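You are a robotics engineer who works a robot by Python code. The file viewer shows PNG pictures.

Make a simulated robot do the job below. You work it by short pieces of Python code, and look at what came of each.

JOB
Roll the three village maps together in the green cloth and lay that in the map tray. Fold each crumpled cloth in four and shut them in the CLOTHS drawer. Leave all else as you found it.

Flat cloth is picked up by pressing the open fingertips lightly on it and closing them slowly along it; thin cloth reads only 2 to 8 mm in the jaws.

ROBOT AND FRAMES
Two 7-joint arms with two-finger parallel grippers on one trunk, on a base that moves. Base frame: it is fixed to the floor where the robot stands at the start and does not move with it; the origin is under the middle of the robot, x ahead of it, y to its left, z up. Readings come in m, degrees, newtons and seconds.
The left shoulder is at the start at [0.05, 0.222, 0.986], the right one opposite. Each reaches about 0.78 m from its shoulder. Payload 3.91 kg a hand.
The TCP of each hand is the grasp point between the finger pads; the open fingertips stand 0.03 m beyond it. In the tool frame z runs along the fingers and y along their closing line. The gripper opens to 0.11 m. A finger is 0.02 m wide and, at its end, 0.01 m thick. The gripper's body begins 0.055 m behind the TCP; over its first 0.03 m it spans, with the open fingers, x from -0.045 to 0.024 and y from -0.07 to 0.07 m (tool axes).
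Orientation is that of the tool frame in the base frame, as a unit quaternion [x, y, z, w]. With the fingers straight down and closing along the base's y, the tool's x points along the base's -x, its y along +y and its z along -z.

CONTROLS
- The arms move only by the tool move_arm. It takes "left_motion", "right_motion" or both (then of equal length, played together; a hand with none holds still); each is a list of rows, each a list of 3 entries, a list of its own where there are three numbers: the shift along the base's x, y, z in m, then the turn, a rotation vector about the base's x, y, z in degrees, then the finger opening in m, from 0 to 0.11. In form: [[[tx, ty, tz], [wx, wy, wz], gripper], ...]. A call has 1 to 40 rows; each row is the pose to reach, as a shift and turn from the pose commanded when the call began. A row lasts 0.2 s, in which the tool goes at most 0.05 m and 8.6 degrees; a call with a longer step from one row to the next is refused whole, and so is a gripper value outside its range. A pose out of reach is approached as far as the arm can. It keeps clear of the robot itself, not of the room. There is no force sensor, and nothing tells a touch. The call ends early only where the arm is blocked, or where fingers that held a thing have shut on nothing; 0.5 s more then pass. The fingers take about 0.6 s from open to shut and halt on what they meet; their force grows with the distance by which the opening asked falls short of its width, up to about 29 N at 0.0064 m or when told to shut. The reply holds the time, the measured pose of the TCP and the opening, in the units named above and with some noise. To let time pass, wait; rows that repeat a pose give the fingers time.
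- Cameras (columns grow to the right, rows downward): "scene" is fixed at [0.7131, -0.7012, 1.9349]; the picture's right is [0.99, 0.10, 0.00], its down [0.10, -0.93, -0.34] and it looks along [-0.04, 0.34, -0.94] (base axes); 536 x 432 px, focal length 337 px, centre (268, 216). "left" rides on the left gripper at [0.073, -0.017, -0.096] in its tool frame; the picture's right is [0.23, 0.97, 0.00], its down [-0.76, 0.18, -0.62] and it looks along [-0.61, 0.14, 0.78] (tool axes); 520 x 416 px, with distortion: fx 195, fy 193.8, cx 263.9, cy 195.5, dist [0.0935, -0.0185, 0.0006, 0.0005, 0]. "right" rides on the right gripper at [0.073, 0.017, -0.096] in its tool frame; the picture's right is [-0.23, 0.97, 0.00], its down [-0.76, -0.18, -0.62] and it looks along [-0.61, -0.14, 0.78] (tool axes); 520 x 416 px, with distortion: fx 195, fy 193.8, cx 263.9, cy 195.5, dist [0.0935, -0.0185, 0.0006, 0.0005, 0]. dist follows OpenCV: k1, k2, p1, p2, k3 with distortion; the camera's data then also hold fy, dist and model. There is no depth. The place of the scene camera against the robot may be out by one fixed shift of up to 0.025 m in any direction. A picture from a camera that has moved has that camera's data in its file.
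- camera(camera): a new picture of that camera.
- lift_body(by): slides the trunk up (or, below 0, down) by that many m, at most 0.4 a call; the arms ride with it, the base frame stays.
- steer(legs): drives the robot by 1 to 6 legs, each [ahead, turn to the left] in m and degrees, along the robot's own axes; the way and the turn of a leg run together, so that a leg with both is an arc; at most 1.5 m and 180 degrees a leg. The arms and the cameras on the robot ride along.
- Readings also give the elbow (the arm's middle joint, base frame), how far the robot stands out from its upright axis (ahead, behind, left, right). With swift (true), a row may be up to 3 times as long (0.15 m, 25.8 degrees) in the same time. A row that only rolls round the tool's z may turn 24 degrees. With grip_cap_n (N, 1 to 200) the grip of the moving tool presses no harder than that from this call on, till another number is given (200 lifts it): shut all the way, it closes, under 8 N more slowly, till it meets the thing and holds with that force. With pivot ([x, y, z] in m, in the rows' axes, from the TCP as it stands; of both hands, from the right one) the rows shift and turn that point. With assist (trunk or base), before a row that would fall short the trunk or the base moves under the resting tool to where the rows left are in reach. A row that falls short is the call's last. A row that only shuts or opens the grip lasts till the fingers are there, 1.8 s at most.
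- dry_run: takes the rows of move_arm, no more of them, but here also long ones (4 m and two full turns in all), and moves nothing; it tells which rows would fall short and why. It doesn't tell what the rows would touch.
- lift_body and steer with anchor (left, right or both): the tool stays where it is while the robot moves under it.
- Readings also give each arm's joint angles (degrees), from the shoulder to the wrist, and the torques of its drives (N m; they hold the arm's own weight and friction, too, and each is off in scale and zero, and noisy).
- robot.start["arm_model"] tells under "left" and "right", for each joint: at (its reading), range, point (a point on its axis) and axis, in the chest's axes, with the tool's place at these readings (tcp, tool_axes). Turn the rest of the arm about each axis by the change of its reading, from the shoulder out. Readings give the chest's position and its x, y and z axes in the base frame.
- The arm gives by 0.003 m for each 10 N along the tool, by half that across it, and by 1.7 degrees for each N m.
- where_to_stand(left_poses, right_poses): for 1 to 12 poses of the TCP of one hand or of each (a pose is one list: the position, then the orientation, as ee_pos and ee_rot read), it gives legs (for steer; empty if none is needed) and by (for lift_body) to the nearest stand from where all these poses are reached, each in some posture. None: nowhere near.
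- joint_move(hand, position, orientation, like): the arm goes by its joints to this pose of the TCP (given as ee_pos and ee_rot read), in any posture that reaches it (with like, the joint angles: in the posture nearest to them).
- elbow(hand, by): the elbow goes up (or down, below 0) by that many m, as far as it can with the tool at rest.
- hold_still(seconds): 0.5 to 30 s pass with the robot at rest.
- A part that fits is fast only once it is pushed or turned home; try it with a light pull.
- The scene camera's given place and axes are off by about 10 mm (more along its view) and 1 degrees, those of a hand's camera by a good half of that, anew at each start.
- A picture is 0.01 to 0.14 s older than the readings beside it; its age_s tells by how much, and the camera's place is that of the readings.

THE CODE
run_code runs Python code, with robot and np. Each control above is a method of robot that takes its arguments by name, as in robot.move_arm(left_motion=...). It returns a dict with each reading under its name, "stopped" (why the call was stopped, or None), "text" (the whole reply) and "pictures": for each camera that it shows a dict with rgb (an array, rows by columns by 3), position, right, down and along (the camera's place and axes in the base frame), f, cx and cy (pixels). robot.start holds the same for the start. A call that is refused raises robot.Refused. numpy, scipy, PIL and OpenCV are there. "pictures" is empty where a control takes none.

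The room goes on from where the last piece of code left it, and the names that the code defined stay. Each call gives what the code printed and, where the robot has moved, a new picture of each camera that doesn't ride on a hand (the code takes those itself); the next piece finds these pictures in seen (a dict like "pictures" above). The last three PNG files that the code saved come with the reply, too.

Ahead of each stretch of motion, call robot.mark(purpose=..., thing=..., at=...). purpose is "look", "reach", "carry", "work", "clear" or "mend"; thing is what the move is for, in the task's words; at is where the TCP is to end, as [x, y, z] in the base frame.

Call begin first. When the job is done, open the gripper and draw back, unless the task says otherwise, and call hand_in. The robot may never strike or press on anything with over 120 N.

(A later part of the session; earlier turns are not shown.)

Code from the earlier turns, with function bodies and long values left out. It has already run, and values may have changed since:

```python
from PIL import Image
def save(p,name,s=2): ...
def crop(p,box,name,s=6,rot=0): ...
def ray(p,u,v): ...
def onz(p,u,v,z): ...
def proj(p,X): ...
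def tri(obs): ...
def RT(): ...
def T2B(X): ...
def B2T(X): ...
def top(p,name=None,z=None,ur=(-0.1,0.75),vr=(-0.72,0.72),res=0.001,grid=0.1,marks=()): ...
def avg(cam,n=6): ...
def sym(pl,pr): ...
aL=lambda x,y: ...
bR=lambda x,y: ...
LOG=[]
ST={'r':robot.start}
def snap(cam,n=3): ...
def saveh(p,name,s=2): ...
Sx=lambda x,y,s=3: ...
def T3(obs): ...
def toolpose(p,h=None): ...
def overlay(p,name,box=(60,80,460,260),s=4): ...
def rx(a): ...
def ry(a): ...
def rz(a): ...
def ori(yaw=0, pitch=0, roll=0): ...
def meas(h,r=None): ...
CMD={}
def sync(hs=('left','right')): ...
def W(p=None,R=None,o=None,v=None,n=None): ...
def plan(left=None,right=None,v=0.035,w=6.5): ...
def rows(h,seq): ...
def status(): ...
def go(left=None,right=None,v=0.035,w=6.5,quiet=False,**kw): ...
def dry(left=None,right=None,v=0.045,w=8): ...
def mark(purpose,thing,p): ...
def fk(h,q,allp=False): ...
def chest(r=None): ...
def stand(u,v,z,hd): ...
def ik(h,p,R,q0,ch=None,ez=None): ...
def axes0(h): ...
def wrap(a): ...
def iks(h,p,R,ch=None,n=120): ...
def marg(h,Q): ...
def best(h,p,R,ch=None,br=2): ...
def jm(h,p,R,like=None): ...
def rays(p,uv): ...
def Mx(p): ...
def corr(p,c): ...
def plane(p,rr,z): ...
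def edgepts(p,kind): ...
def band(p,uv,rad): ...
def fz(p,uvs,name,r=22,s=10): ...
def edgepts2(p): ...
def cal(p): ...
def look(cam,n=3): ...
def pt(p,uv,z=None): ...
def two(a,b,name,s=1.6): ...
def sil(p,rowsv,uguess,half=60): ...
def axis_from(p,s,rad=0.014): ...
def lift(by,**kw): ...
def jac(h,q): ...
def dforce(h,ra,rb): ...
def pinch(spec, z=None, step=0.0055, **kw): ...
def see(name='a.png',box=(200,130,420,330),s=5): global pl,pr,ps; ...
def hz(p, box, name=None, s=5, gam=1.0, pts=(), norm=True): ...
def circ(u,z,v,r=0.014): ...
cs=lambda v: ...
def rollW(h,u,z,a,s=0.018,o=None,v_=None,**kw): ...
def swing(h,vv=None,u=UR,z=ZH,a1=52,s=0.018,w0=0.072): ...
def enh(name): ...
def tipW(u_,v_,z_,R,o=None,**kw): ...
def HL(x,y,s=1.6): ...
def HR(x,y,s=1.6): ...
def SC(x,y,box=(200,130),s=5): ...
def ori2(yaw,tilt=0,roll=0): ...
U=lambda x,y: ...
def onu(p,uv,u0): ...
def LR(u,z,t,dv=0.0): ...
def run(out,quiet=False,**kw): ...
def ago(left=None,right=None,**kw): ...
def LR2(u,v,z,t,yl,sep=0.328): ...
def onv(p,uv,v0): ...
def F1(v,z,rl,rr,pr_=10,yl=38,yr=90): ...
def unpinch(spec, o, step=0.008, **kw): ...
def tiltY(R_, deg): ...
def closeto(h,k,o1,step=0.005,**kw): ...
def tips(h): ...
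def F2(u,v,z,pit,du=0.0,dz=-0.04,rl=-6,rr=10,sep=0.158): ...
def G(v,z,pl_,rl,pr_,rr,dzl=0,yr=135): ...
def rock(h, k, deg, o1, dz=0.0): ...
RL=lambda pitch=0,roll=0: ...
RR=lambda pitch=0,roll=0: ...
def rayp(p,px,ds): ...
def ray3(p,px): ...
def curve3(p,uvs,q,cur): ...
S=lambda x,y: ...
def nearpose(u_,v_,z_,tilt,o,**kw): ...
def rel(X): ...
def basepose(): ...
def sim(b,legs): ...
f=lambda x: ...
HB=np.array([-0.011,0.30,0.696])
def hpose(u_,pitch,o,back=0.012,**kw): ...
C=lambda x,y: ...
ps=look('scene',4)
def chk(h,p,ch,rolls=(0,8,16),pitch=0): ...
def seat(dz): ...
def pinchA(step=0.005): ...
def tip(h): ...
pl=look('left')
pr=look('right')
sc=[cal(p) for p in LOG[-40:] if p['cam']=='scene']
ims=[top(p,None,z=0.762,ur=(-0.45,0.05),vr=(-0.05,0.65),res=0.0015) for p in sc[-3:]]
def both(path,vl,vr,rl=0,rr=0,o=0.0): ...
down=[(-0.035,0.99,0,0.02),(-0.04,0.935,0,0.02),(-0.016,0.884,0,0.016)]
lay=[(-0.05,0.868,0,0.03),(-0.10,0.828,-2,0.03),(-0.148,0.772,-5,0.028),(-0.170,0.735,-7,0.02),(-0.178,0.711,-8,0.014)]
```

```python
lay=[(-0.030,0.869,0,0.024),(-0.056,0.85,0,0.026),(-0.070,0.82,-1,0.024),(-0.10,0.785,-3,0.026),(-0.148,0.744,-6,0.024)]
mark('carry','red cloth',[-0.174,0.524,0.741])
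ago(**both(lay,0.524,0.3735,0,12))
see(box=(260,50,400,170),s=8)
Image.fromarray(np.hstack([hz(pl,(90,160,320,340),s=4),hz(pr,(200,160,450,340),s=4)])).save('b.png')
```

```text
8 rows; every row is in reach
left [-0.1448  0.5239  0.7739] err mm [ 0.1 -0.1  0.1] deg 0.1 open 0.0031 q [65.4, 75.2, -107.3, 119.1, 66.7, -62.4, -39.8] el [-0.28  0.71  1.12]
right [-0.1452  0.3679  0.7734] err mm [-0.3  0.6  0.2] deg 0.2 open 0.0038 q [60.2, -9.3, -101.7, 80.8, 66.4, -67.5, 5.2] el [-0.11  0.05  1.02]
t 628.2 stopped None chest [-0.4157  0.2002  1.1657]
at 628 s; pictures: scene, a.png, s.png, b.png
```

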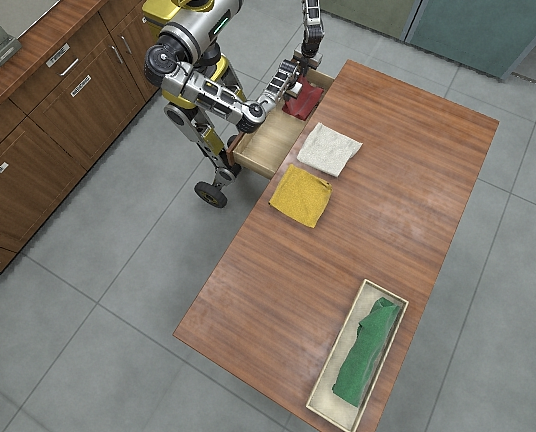

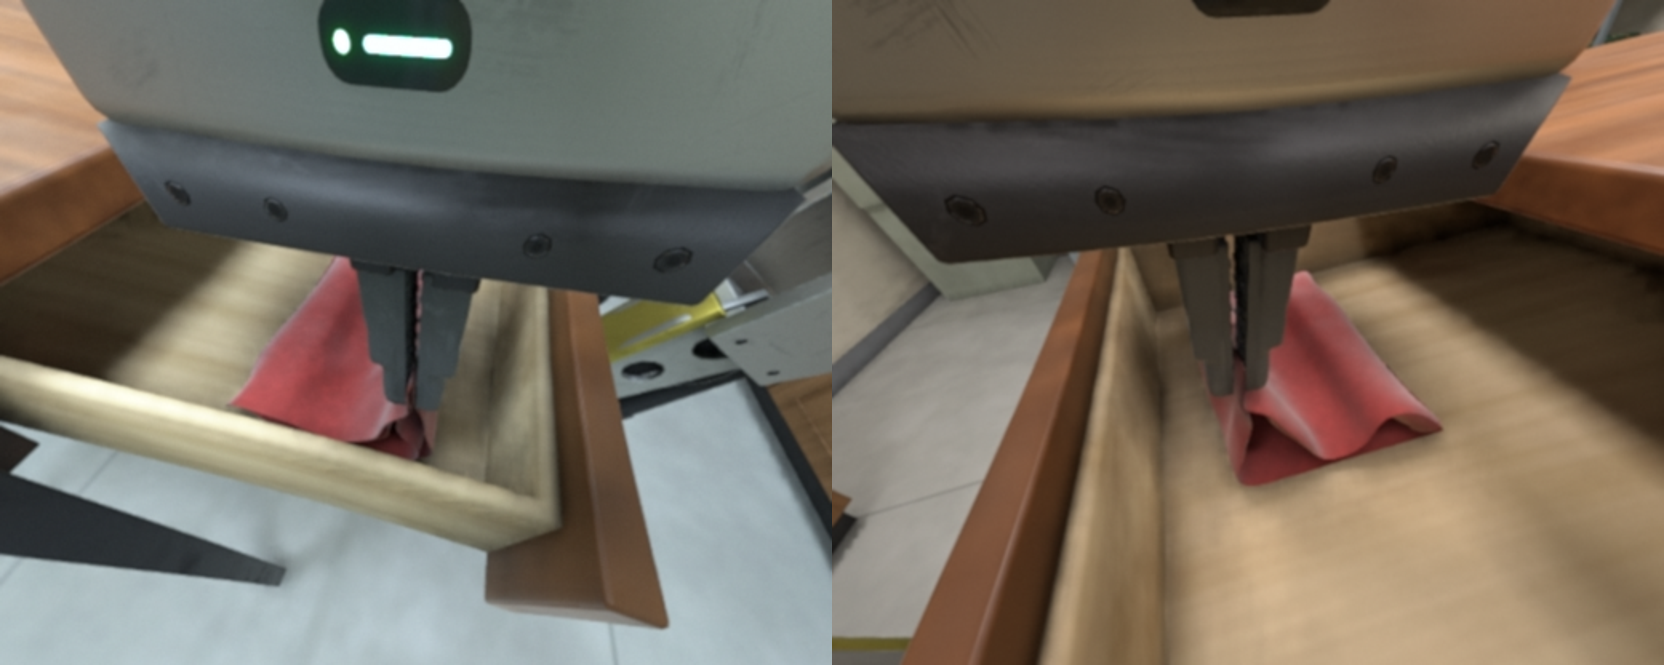

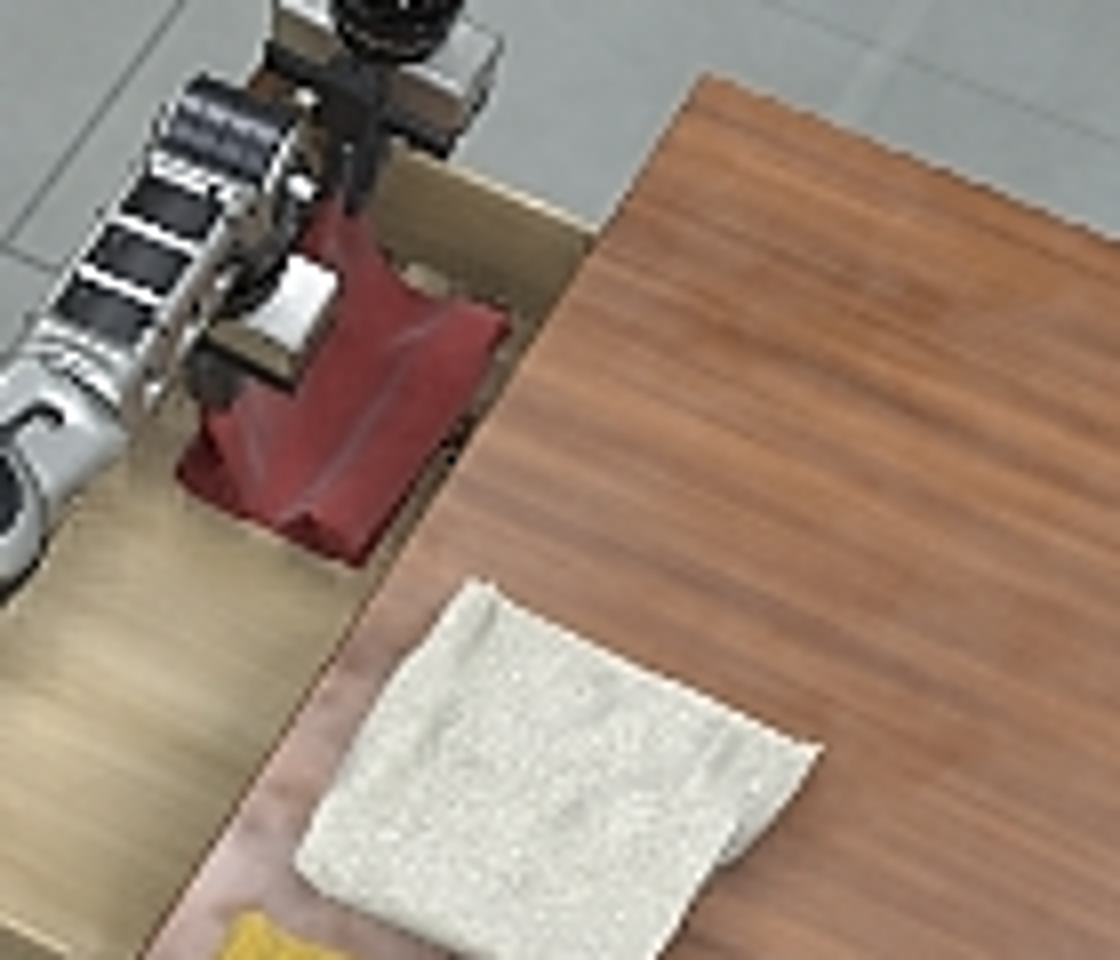

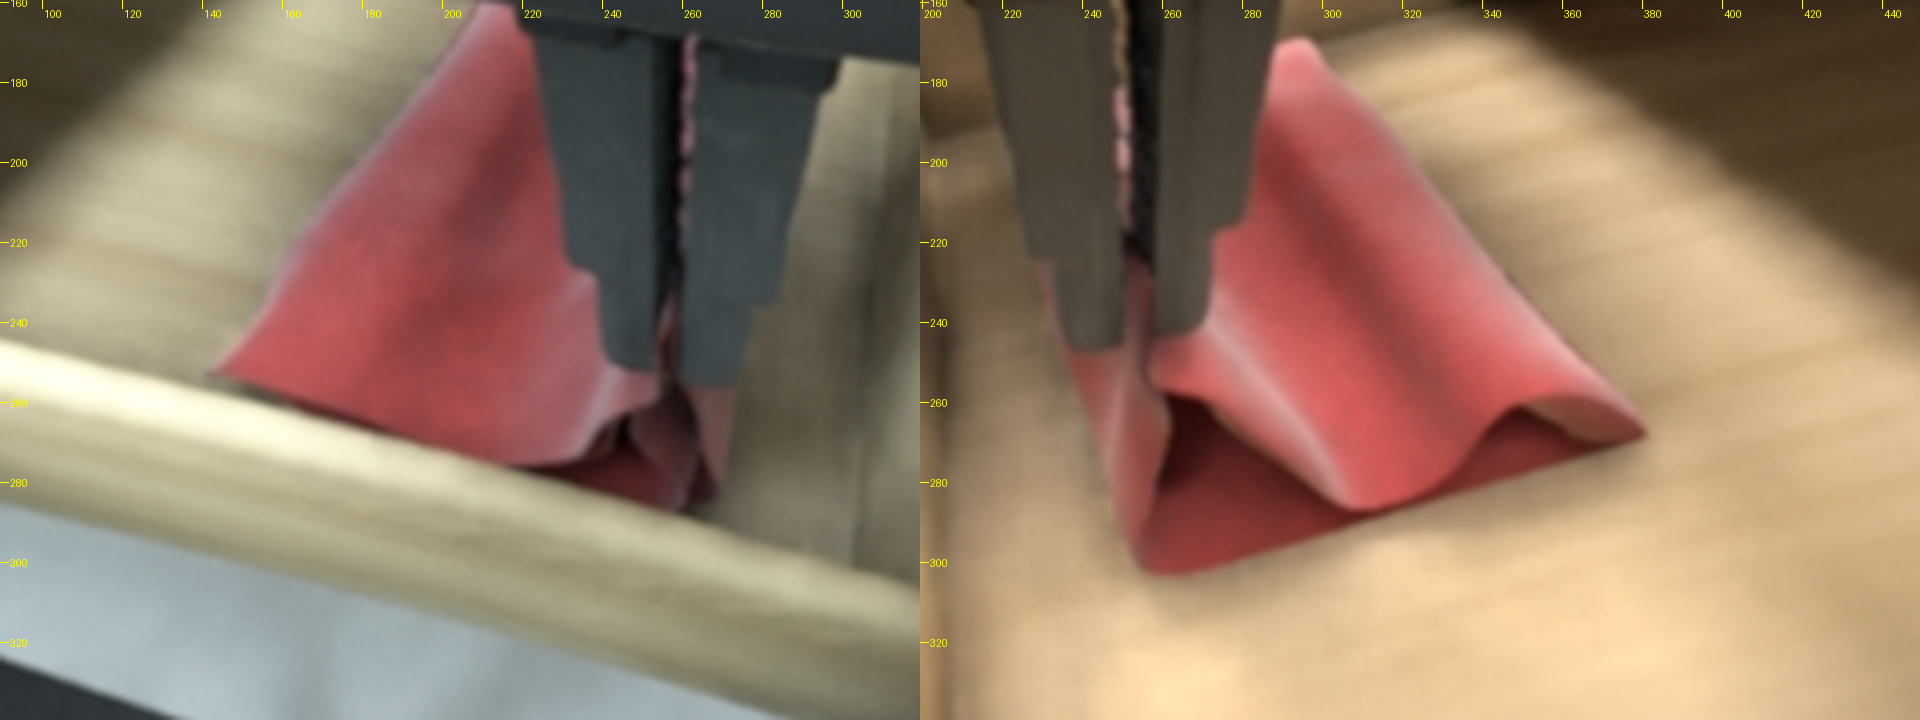

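```python
print('end R',pt(pr,U(381,268),0.692),'belly',pt(pr,U(258,303),0.692),'end L',pt(pl,U(143,252),0.70))
print(T3([(pr,*U(381,268)),(ps,260+360/8-.5,50+568/8-.5)]),T3([(pr,*U(258,303)),(ps,260+180/8-.5,50+480/8-.5)]))
print('wall',pt(pr,U((1163-832)/1.6,500/1.6),0.69),pt(pr,U((1160-832)/1.6,320/1.6),0.69))
pr=look('right',8); hz(pr,(290,220,400,310),'b.png',s=12,gam=0.7)
```

```text
end R [-0.0523  0.3498  0.692 ] belly [-0.1577  0.3508  0.692 ] end L [-0.0487  0.5369  0.7   ]
(array([-0.0438,  0.3561,  0.6796]), [0.0001, 0.0001]) (array([-0.1575,  0.3551,  0.6847]), [0.0006, 0.0006])
wall [-0.1992  0.3574  0.69  ] [-0.1942  0.5256  0.69  ]
at 628 s; pictures: b.png
```

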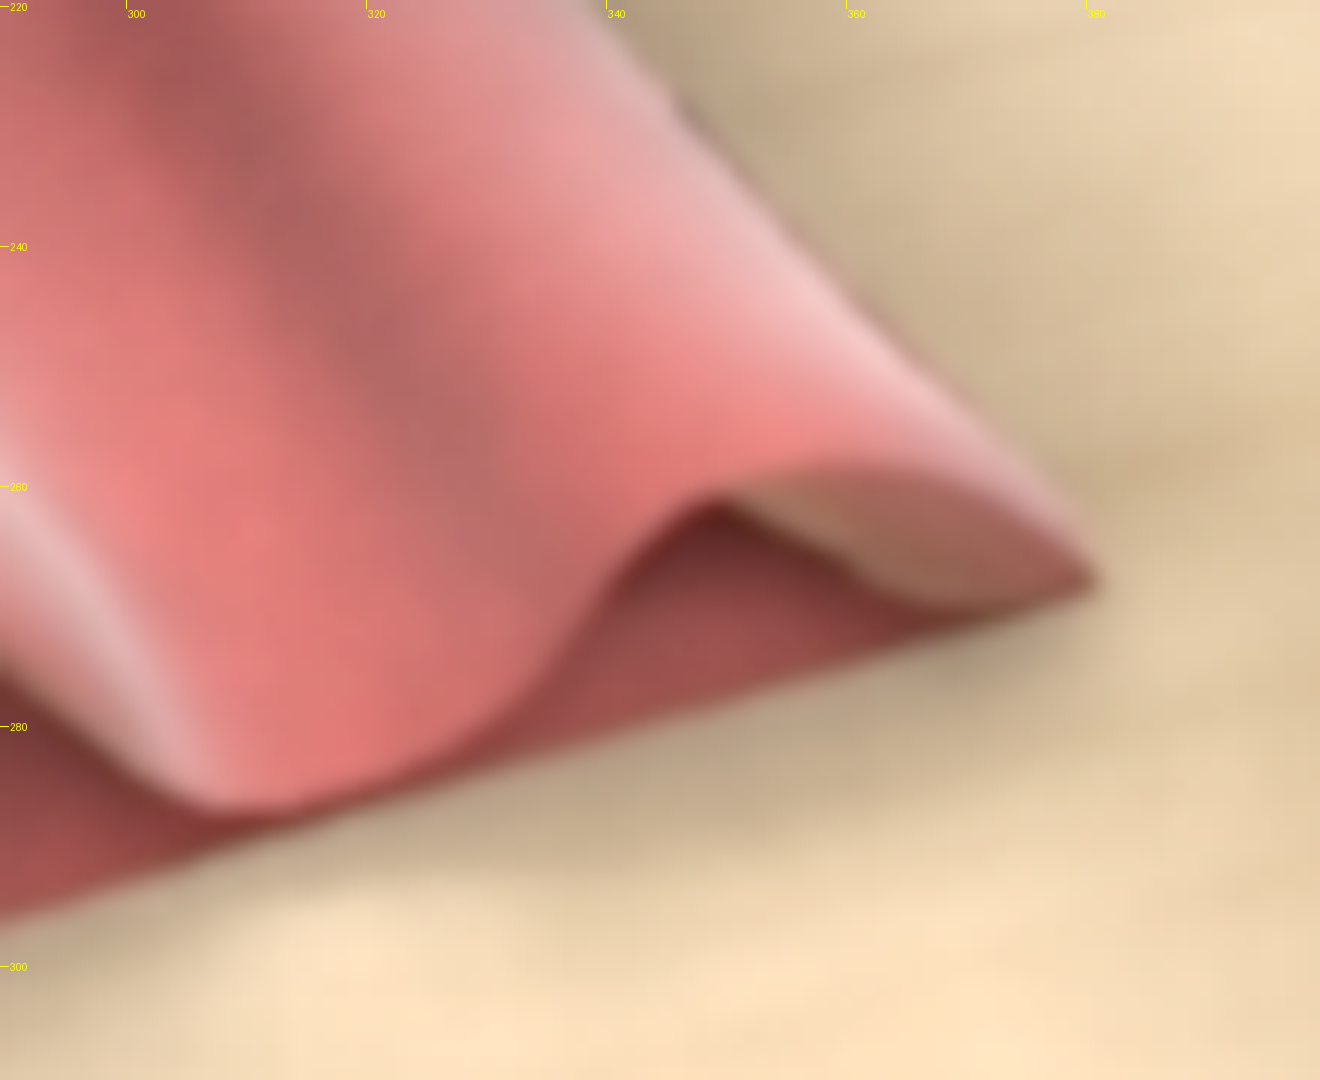

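```python
keep={h:list(CMD[h]) for h in CMD}
w=hpose(HB[0]-0.30,24,0.028); CMD['left']=[w['p'],w['R'],0.028]; CMD['right']=[np.array([-0.3331,0.1633,0.8899]),keep['right'][1]*0+RR(-2,0),0.04]
L=[W(np.array([-0.324,0.30,0.75]),RL(18,0),0.03,v=0.025),W(np.array([-0.305,0.32,0.84]),RL(8,0),0.04),W(np.array([-0.105,0.512,0.895]),RL(0,0),0.046)]
R=[W(np.array([-0.325,0.155,0.893]),RR(-2,1),0.04),W(np.array([-0.295,0.16,0.90]),RR(-1,3),0.042),W(np.array([-0.122,0.36,0.895]),RR(0,10),0.046)]
out=plan(L,R,0.04,6.5)
for p,R_,o in [tuple(CMD['left'])]+out['left'][:7]:
    print(p.round(3),round(o,3),'far tip',(p+0.03*R_[:,2]+(o/2+0.01)*R_[:,1]).round(3),'step',(p+0.012*R_[:,2]+(o/2+0.017)*R_[:,1]).round(3),'body',(p-0.055*R_[:,2]+0.07*R_[:,1]).round(3))
for h in keep: CMD[h]=keep[h]
print(ST['r']['left_joint torques'],ST['r']['right_joint torques'])
```

```text
[-0.316  0.3    0.707] 0.028 far tip [-0.282  0.3    0.689] step [-0.283  0.3    0.709] body [-0.274  0.3    0.786]
[-0.321  0.3    0.726] 0.029 far tip [-0.287  0.3    0.707] step [-0.287  0.3    0.726] body [-0.275  0.3    0.803]
[-0.324  0.3    0.753] 0.03 far tip [-0.291  0.3    0.732] step [-0.29   0.3    0.752] body [-0.274  0.3    0.827]
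[-0.319  0.305  0.793] 0.034 far tip [-0.286  0.305  0.77 ] step [-0.283  0.305  0.789] body [-0.263  0.305  0.863]
[-0.309  0.315  0.831] 0.039 far tip [-0.276  0.315  0.806] step [-0.272  0.315  0.825] body [-0.249  0.315  0.897]
[-0.297  0.328  0.848] 0.041 far tip [-0.263  0.328  0.822] step [-0.258  0.328  0.84 ] body [-0.234  0.328  0.911]
[-0.274  0.35   0.859] 0.042 far tip [-0.241  0.35   0.832] step [-0.235  0.35   0.851] body [-0.21  0.35  0.92]
[-0.245  0.378  0.868] 0.043 far tip [-0.212  0.378  0.841] step [-0.206  0.378  0.859] body [-0.179  0.378  0.928]
[5.02, 5.2, 1.88, 1.45, 0.27, 0.02, 0.05] [8.41, -4.08, 4.98, 2.29, 0.15, 0.22, -0.11]
at 628 s; pictures: none, as the robot has not moved
```

```python
print('back wall',pt(pr,U((1530-832)/1.6,222/1.6),0.682))
mark('mend','CLOTHS drawer: draw it out again',[-0.237,0.524,0.772])
ago(**both([(-0.185,0.742,-6,0.014)],0.524,0.3735,0,12),quiet=True)
t0=ST['r']['time_s']; b0=basepose()
r=robot.steer(legs=[[-0.055,0.0]]); ST['r']=r; sync(); print(r['stopped'],b0,basepose(),r['time_s']-t0); status()
see(box=(200,30,400,200),s=6)
print('wall',pt(pr,U((1163-832)/1.6,500/1.6),0.69))
```

```text
back wall [0.1897 0.5392 0.682 ]
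3 rows; every row is in reach
None (np.float64(-0.4177103646057223), np.float64(0.19958732866669232), np.float64(0.3911148635459192)) (np.float64(-0.47337113952454585), np.float64(0.20112295083248383), np.float64(-0.10888513645408082)) 2.1000000000000227
left [-0.2378  0.5239  0.7718] err mm [0. 0. 0.] deg 0.0 open 0.0031 q [62.3, 79.5, -108.8, 124.8, 61.0, -60.7, -36.4] el [-0.36  0.71  1.13]
right [-0.2382  0.3671  0.7713] err mm [0. 0. 0.] deg 0.0 open 0.0038 q [58.5, -9.6, -103.7, 86.3, 62.3, -68.4, 12.1] el [-0.18  0.05  1.01]
t 631.4 stopped None chest [-0.472   0.2003  1.1657]
wall [-0.2911  0.3554  0.69  ]
at 631 s; pictures: scene, a.png, s.png
```

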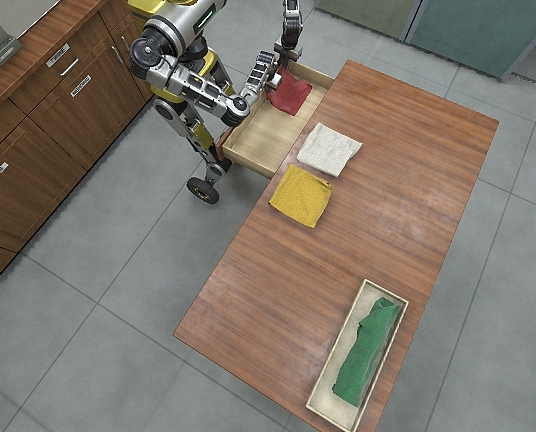

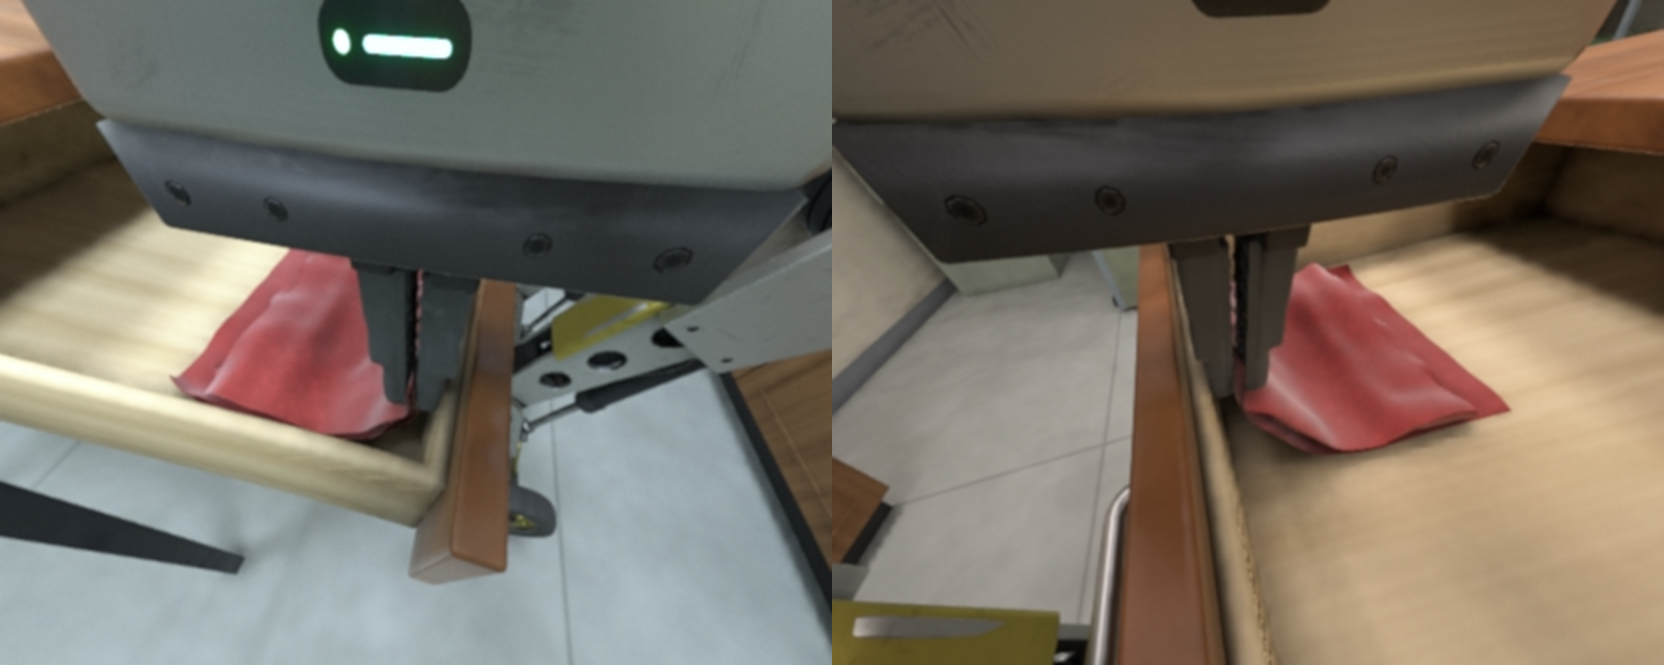

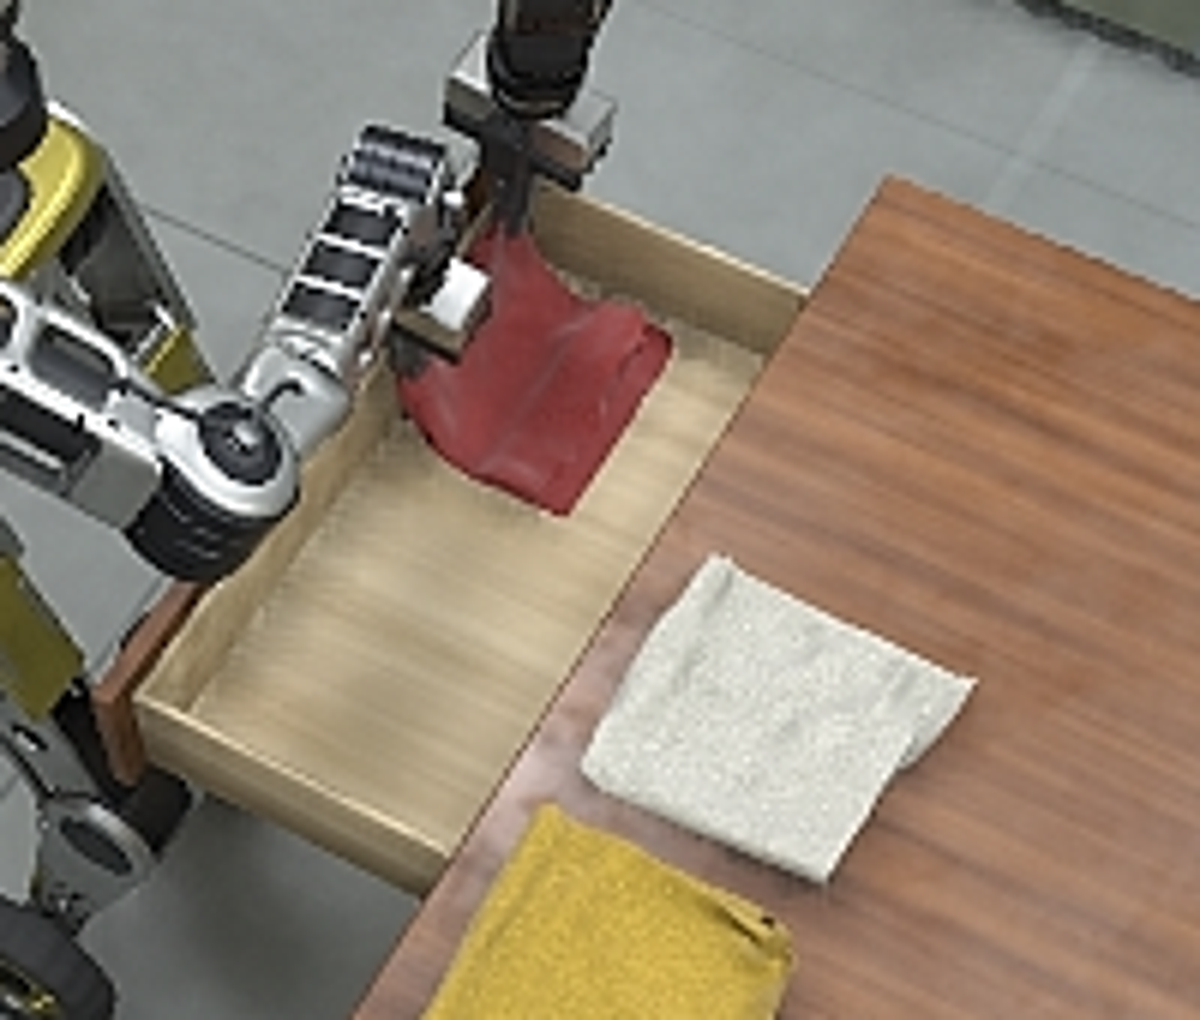

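```python
up=[(-0.20,0.795,-4,0.03),(-0.13,0.862,-2,0.034),(-0.07,0.888,0,0.03),(-0.02,0.876,0,0.02)]
lay=[(-0.04,0.860,0,0.024),(-0.078,0.848,0,0.028),(-0.135,0.818,-2,0.03),(-0.188,0.764,-4,0.028),(-0.215,0.725,-5,0.022),(-0.228,0.703,-6,0.014)]
dry(**both(up+lay,0.524,0.3735,0,12))
mark('carry','red cloth',[-0.02,0.524,0.906])
ago(**both(up,0.524,0.3735,0,12))
see(box=(260,50,400,170),s=8)
Image.fromarray(np.hstack([hz(pl,(170,170,350,370),s=5),hz(pr,(180,170,360,370),s=5)])).save('b.png')
```

```text
22 rows; every row is in reach
10 rows; every row is in reach
left [-0.0204  0.5238  0.9059] err mm [-0.4 -0.2 -0.1] deg 0.1 open 0.0031 q [81.7, 61.1, -92.1, 96.5, 85.0, -81.1, -54.4] el [-0.26  0.67  1.14]
right [-0.0199  0.3672  0.9049] err mm [ 0.1 -0.1 -0.4] deg 0.0 open 0.0038 q [76.5, -13.4, -85.0, 55.4, 79.1, -77.9, -22.1] el [-0.14  0.07  1.1 ]
t 634.4 stopped None chest [-0.4713  0.2001  1.1656]
at 635 s; pictures: scene, a.png, s.png, b.png
```

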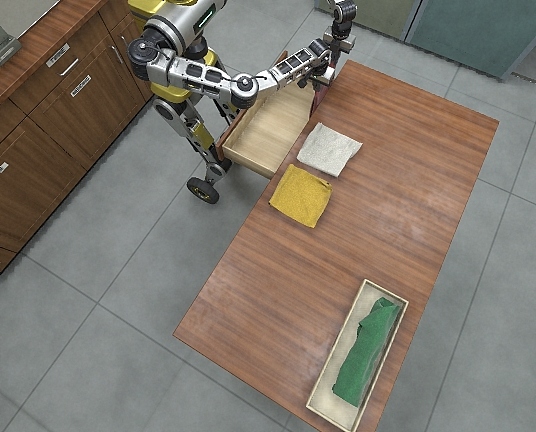

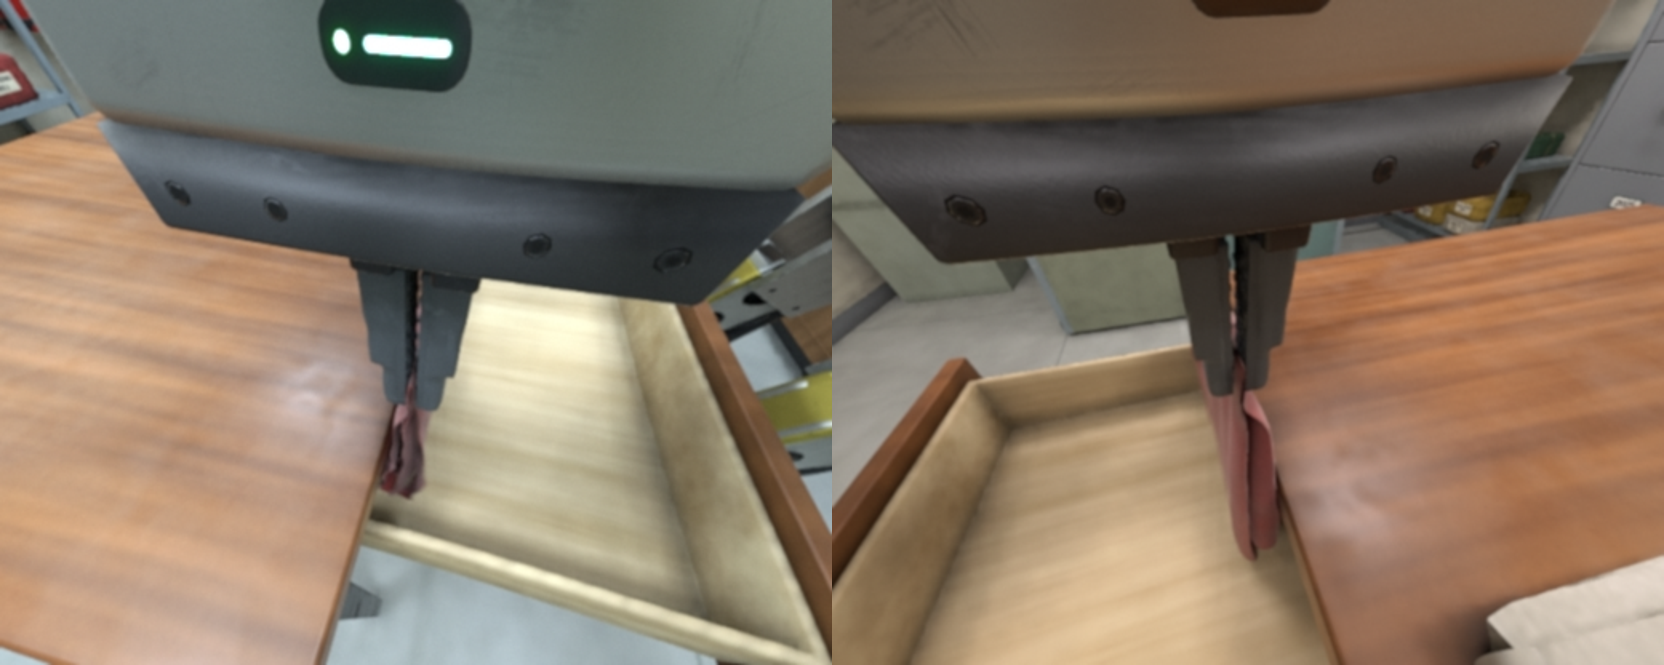

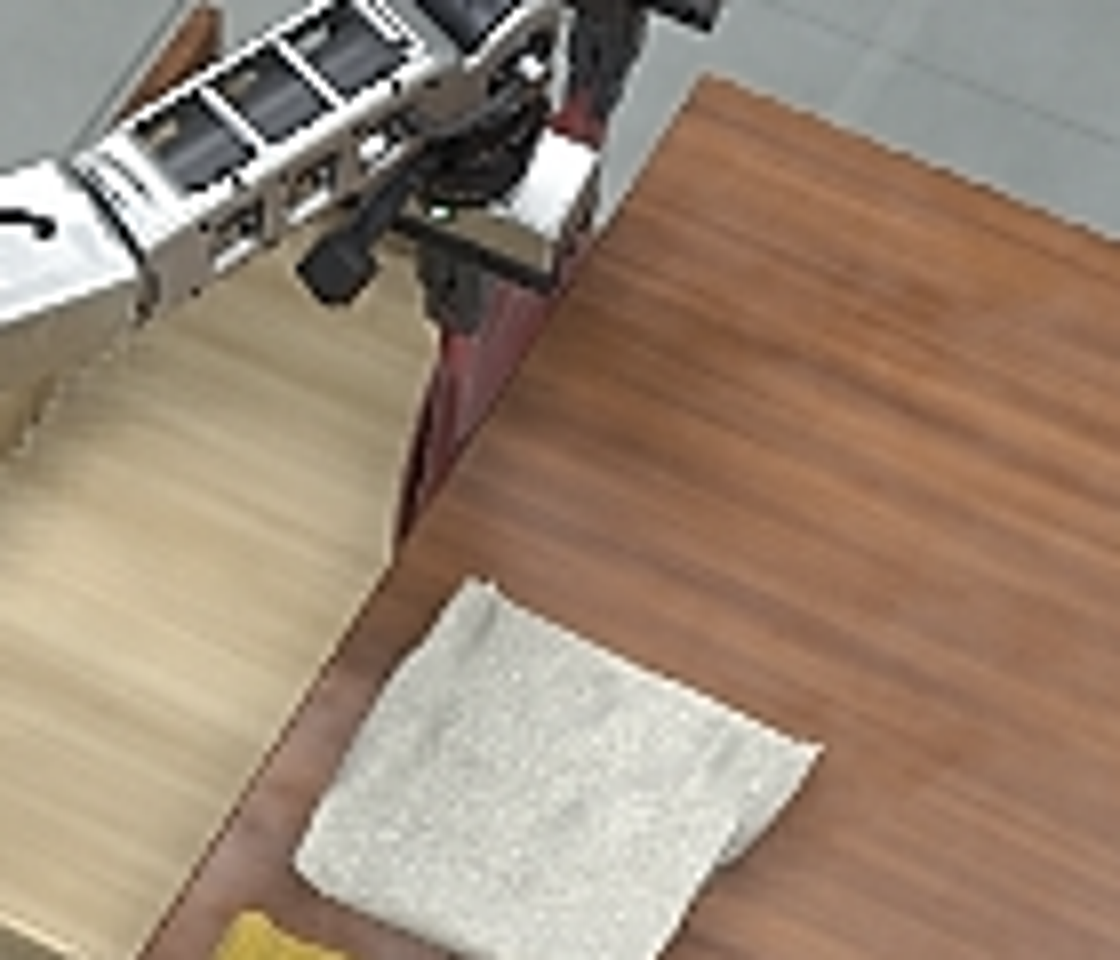

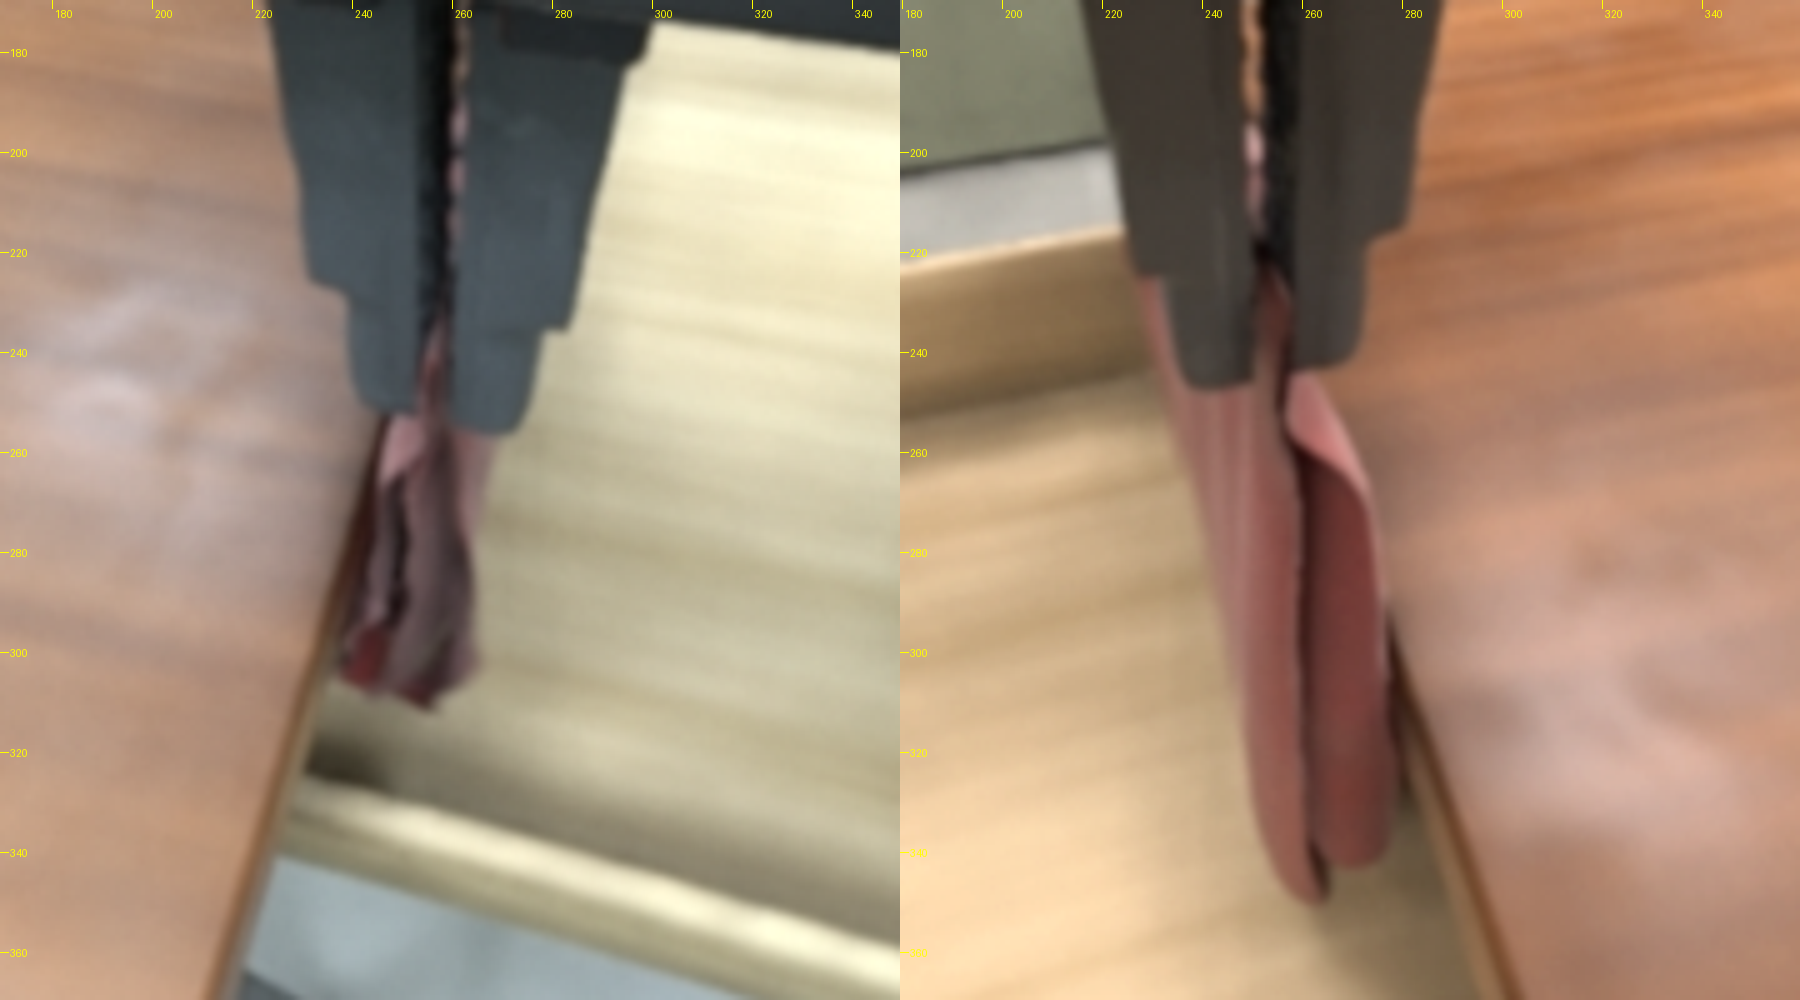

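```python
mark('carry','red cloth',[-0.225,0.524,0.733])
ago(**both(lay,0.524,0.3735,0,12))
see(box=(240,40,380,160),s=8)
Image.fromarray(np.hstack([hz(pl,(60,150,300,300),s=4),hz(pr,(220,150,470,300),s=4)])).save('b.png')
```

```text
12 rows; every row is in reach
left [-0.2253  0.5241  0.7325] err mm [-0.4  0.1 -0.3] deg 0.4 open 0.0031 q [58.1, 73.4, -108.9, 116.4, 60.0, -55.7, -36.6] el [-0.34  0.7   1.11]
right [-0.2243  0.3668  0.7319] err mm [ 0.6 -0.4 -0.3] deg 0.2 open 0.0038 q [54.6, -10.0, -105.2, 78.1, 61.5, -63.8, 6.0] el [-0.19  0.05  0.99]
t 637.8 stopped None chest [-0.4713  0.2001  1.1661]
at 638 s; pictures: scene, a.png, s.png, b.png
```

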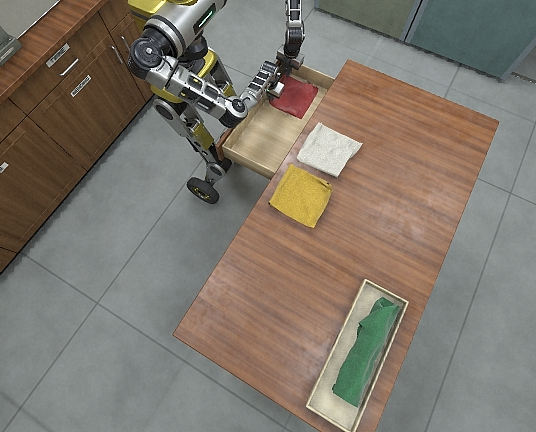

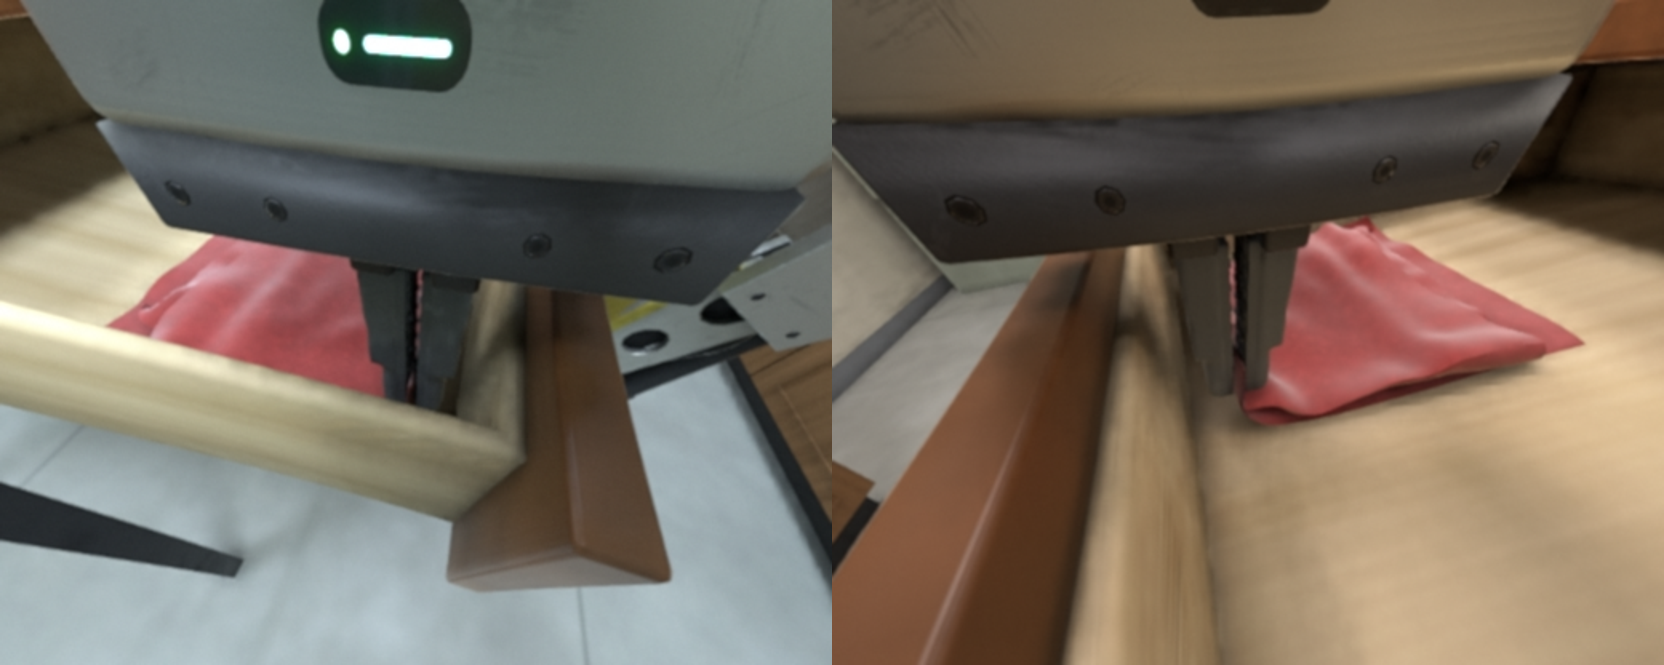

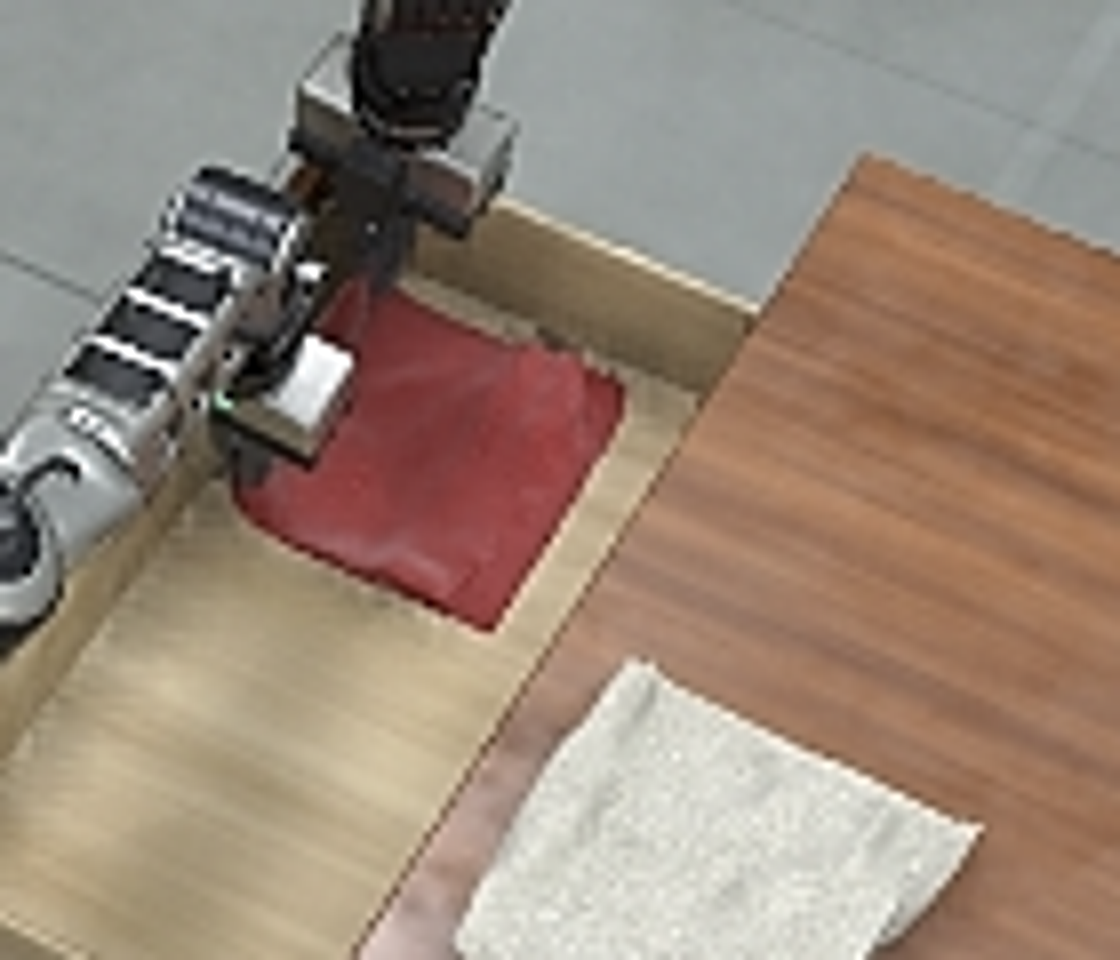

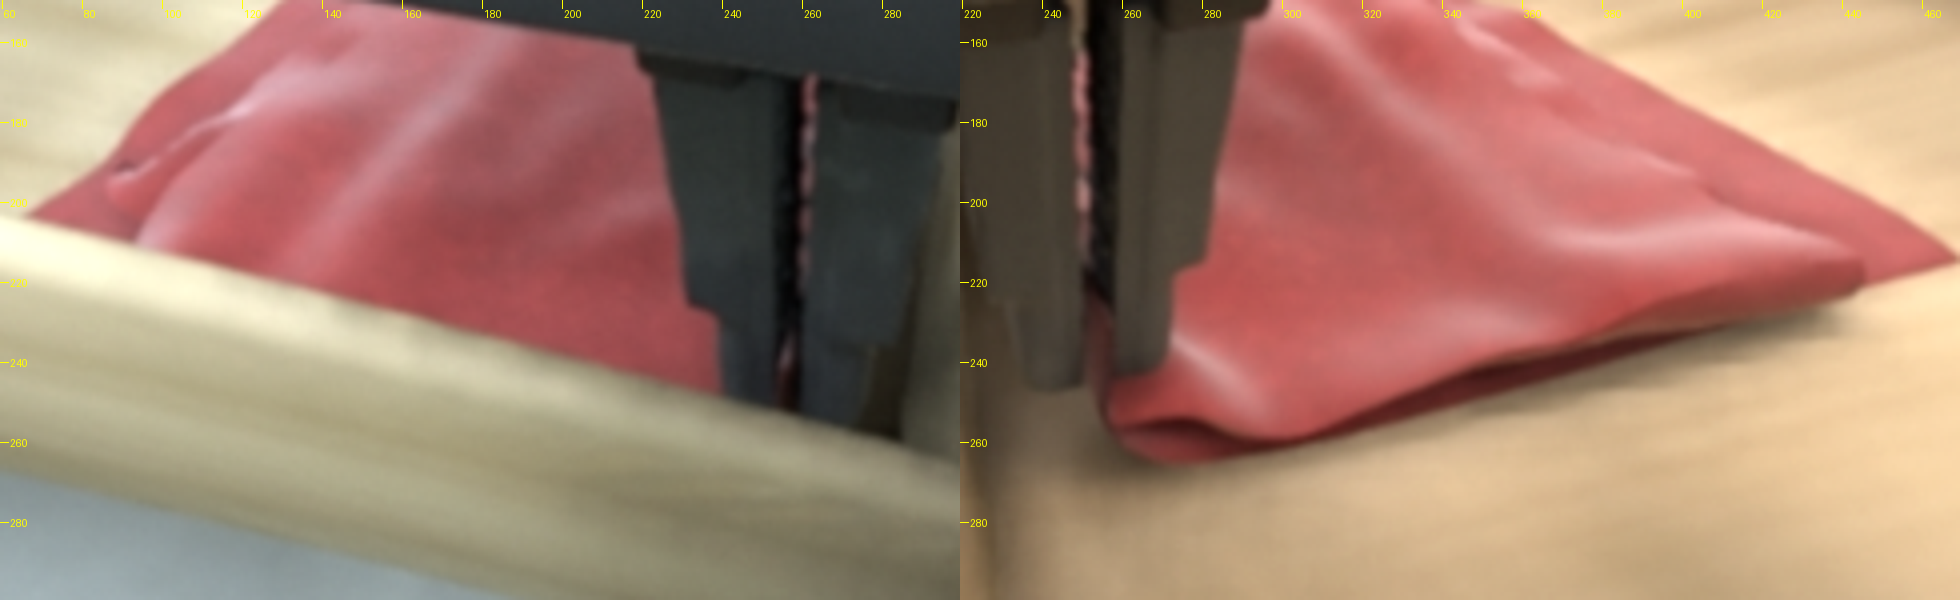

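```python
for hd,zc in [(0,1.166),(0,1.10),(0,1.05),(-4,1.166),(-4,1.10),(-8,1.166)]:
    ch=stand(-0.4713,0.2001,zc,hd); out=[]
    for ro in (8,14,20,28):
        R_=RL(0,-ro); p=np.array([0.05,0.061,0.802])-0.03*R_[:,2]; b=best('left',p,R_,ch)
        wr=p-0.19*R_[:,2]; sh=ch[0]+ch[1]@[0.05,0.2222,0]
        out.append((ro,None if b is None else (b[0],b[1][3]),round(np.linalg.norm(wr-sh),3)))
    print(hd,zc,out)
ch=stand(-0.4713,0.2001,1.166,0)
print('white',chk('left',(0.06,0.28,0.83),ch),chk('right',(0.06,0.122,0.83),ch),'yellow R',chk('right',(0.06,-0.092,0.83),ch))
```

```text
0 1.166 [(8, None, np.float64(0.594)), (14, (2, np.float64(21.0)), np.float64(0.583)), (20, (9, np.float64(32.0)), np.float64(0.573)), (28, (16, np.float64(40.0)), np.float64(0.563))]
0 1.1 [(8, None, np.float64(0.581)), (14, (8, np.float64(36.0)), np.float64(0.569)), (20, (14, np.float64(43.0)), np.float64(0.559)), (28, (20, np.float64(50.0)), np.float64(0.547))]
0 1.05 [(8, (2, np.float64(29.0)), np.float64(0.577)), (14, (9, np.float64(40.0)), np.float64(0.564)), (20, (15, np.float64(47.0)), np.float64(0.553)), (28, (21, np.float64(54.0)), np.float64(0.54))]
-4 1.166 [(8, (5, np.float64(26.0)), np.float64(0.58)), (14, (13, np.float64(37.0)), np.float64(0.568)), (20, (18, np.float64(43.0)), np.float64(0.559)), (28, (23, np.float64(49.0)), np.float64(0.549))]
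-4 1.1 [(8, (10, np.float64(38.0)), np.float64(0.567)), (14, (16, np.float64(46.0)), np.float64(0.554)), (20, (21, np.float64(52.0)), np.float64(0.544)), (28, (27, np.float64(58.0)), np.float64(0.532))]
-8 1.166 [(8, (15, np.float64(39.0)), np.float64(0.565)), (14, (21, np.float64(47.0)), np.float64(0.554)), (20, (25, np.float64(52.0)), np.float64(0.544)), (28, (31, np.float64(57.0)), np.float64(0.534))]
white [38, 42, 45] [37, 41, 45] yellow R [45, 48, 49]
at 638 s; pictures: none, as the robot has not moved
```

```python
def release(o1=0.022,near=0.003):
    out={}
    for h,k in (('left',1),('right',-1)):
        p,R_,_=CMD[h]; y=k*R_[:,1]   # toward the far finger
        out[h]=[(p+y*((a-0.004)/2-near*(a-0.004)/(o1-0.004)),R_,a) for a in (0.013,o1,o1)]
    return run(out,quiet=True)
mark('clear','red cloth',[-0.20,0.524,0.80])
release()
RlY=RL(0,-24); RrY=RR(0,0)
pL,pR=CMD['left'][0].copy(),CMD['right'][0].copy()
L=[W(pL+[0.004,0,0.04],RL(-6,0),0.022,v=0.018),W(np.array([-0.17,0.47,0.85]),RL(-3,-3),0.03),tipW(0.03,0.048,0.858,RlY,0.046)]
R=[W(pR+[0.004,0,0.04],RR(-6,12),0.022),W(np.array([-0.17,0.31,0.85]),RR(-3,10),0.03),tipW(0.035,-0.098,0.858,RrY,0.046)]
mark('reach','yellow cloth',L[-1]['p'])
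ago(left=L,right=R,v=0.042)
see(box=(200,40,400,240),s=6)
```

```text
17 rows; every row is in reach
left [0.0286 0.0597 0.8855] err mm [-1.4 -0.5  0.1] deg 0.1 open 0.0463 q [73.8, -6.5, -84.5, 51.9, 86.5, -65.7, -35.4] el [-0.14  0.37  1.09]
right [ 0.0356 -0.0985  0.8876] err mm [ 0.6 -0.5 -0.4] deg 0.2 open 0.0461 q [80.0, 49.2, -91.5, 80.8, 85.1, -80.1, -57.7] el [-0.21 -0.23  1.13]
t 642.3 stopped None chest [-0.4714  0.2003  1.1661]
at 642 s; pictures: scene, a.png, s.png
```

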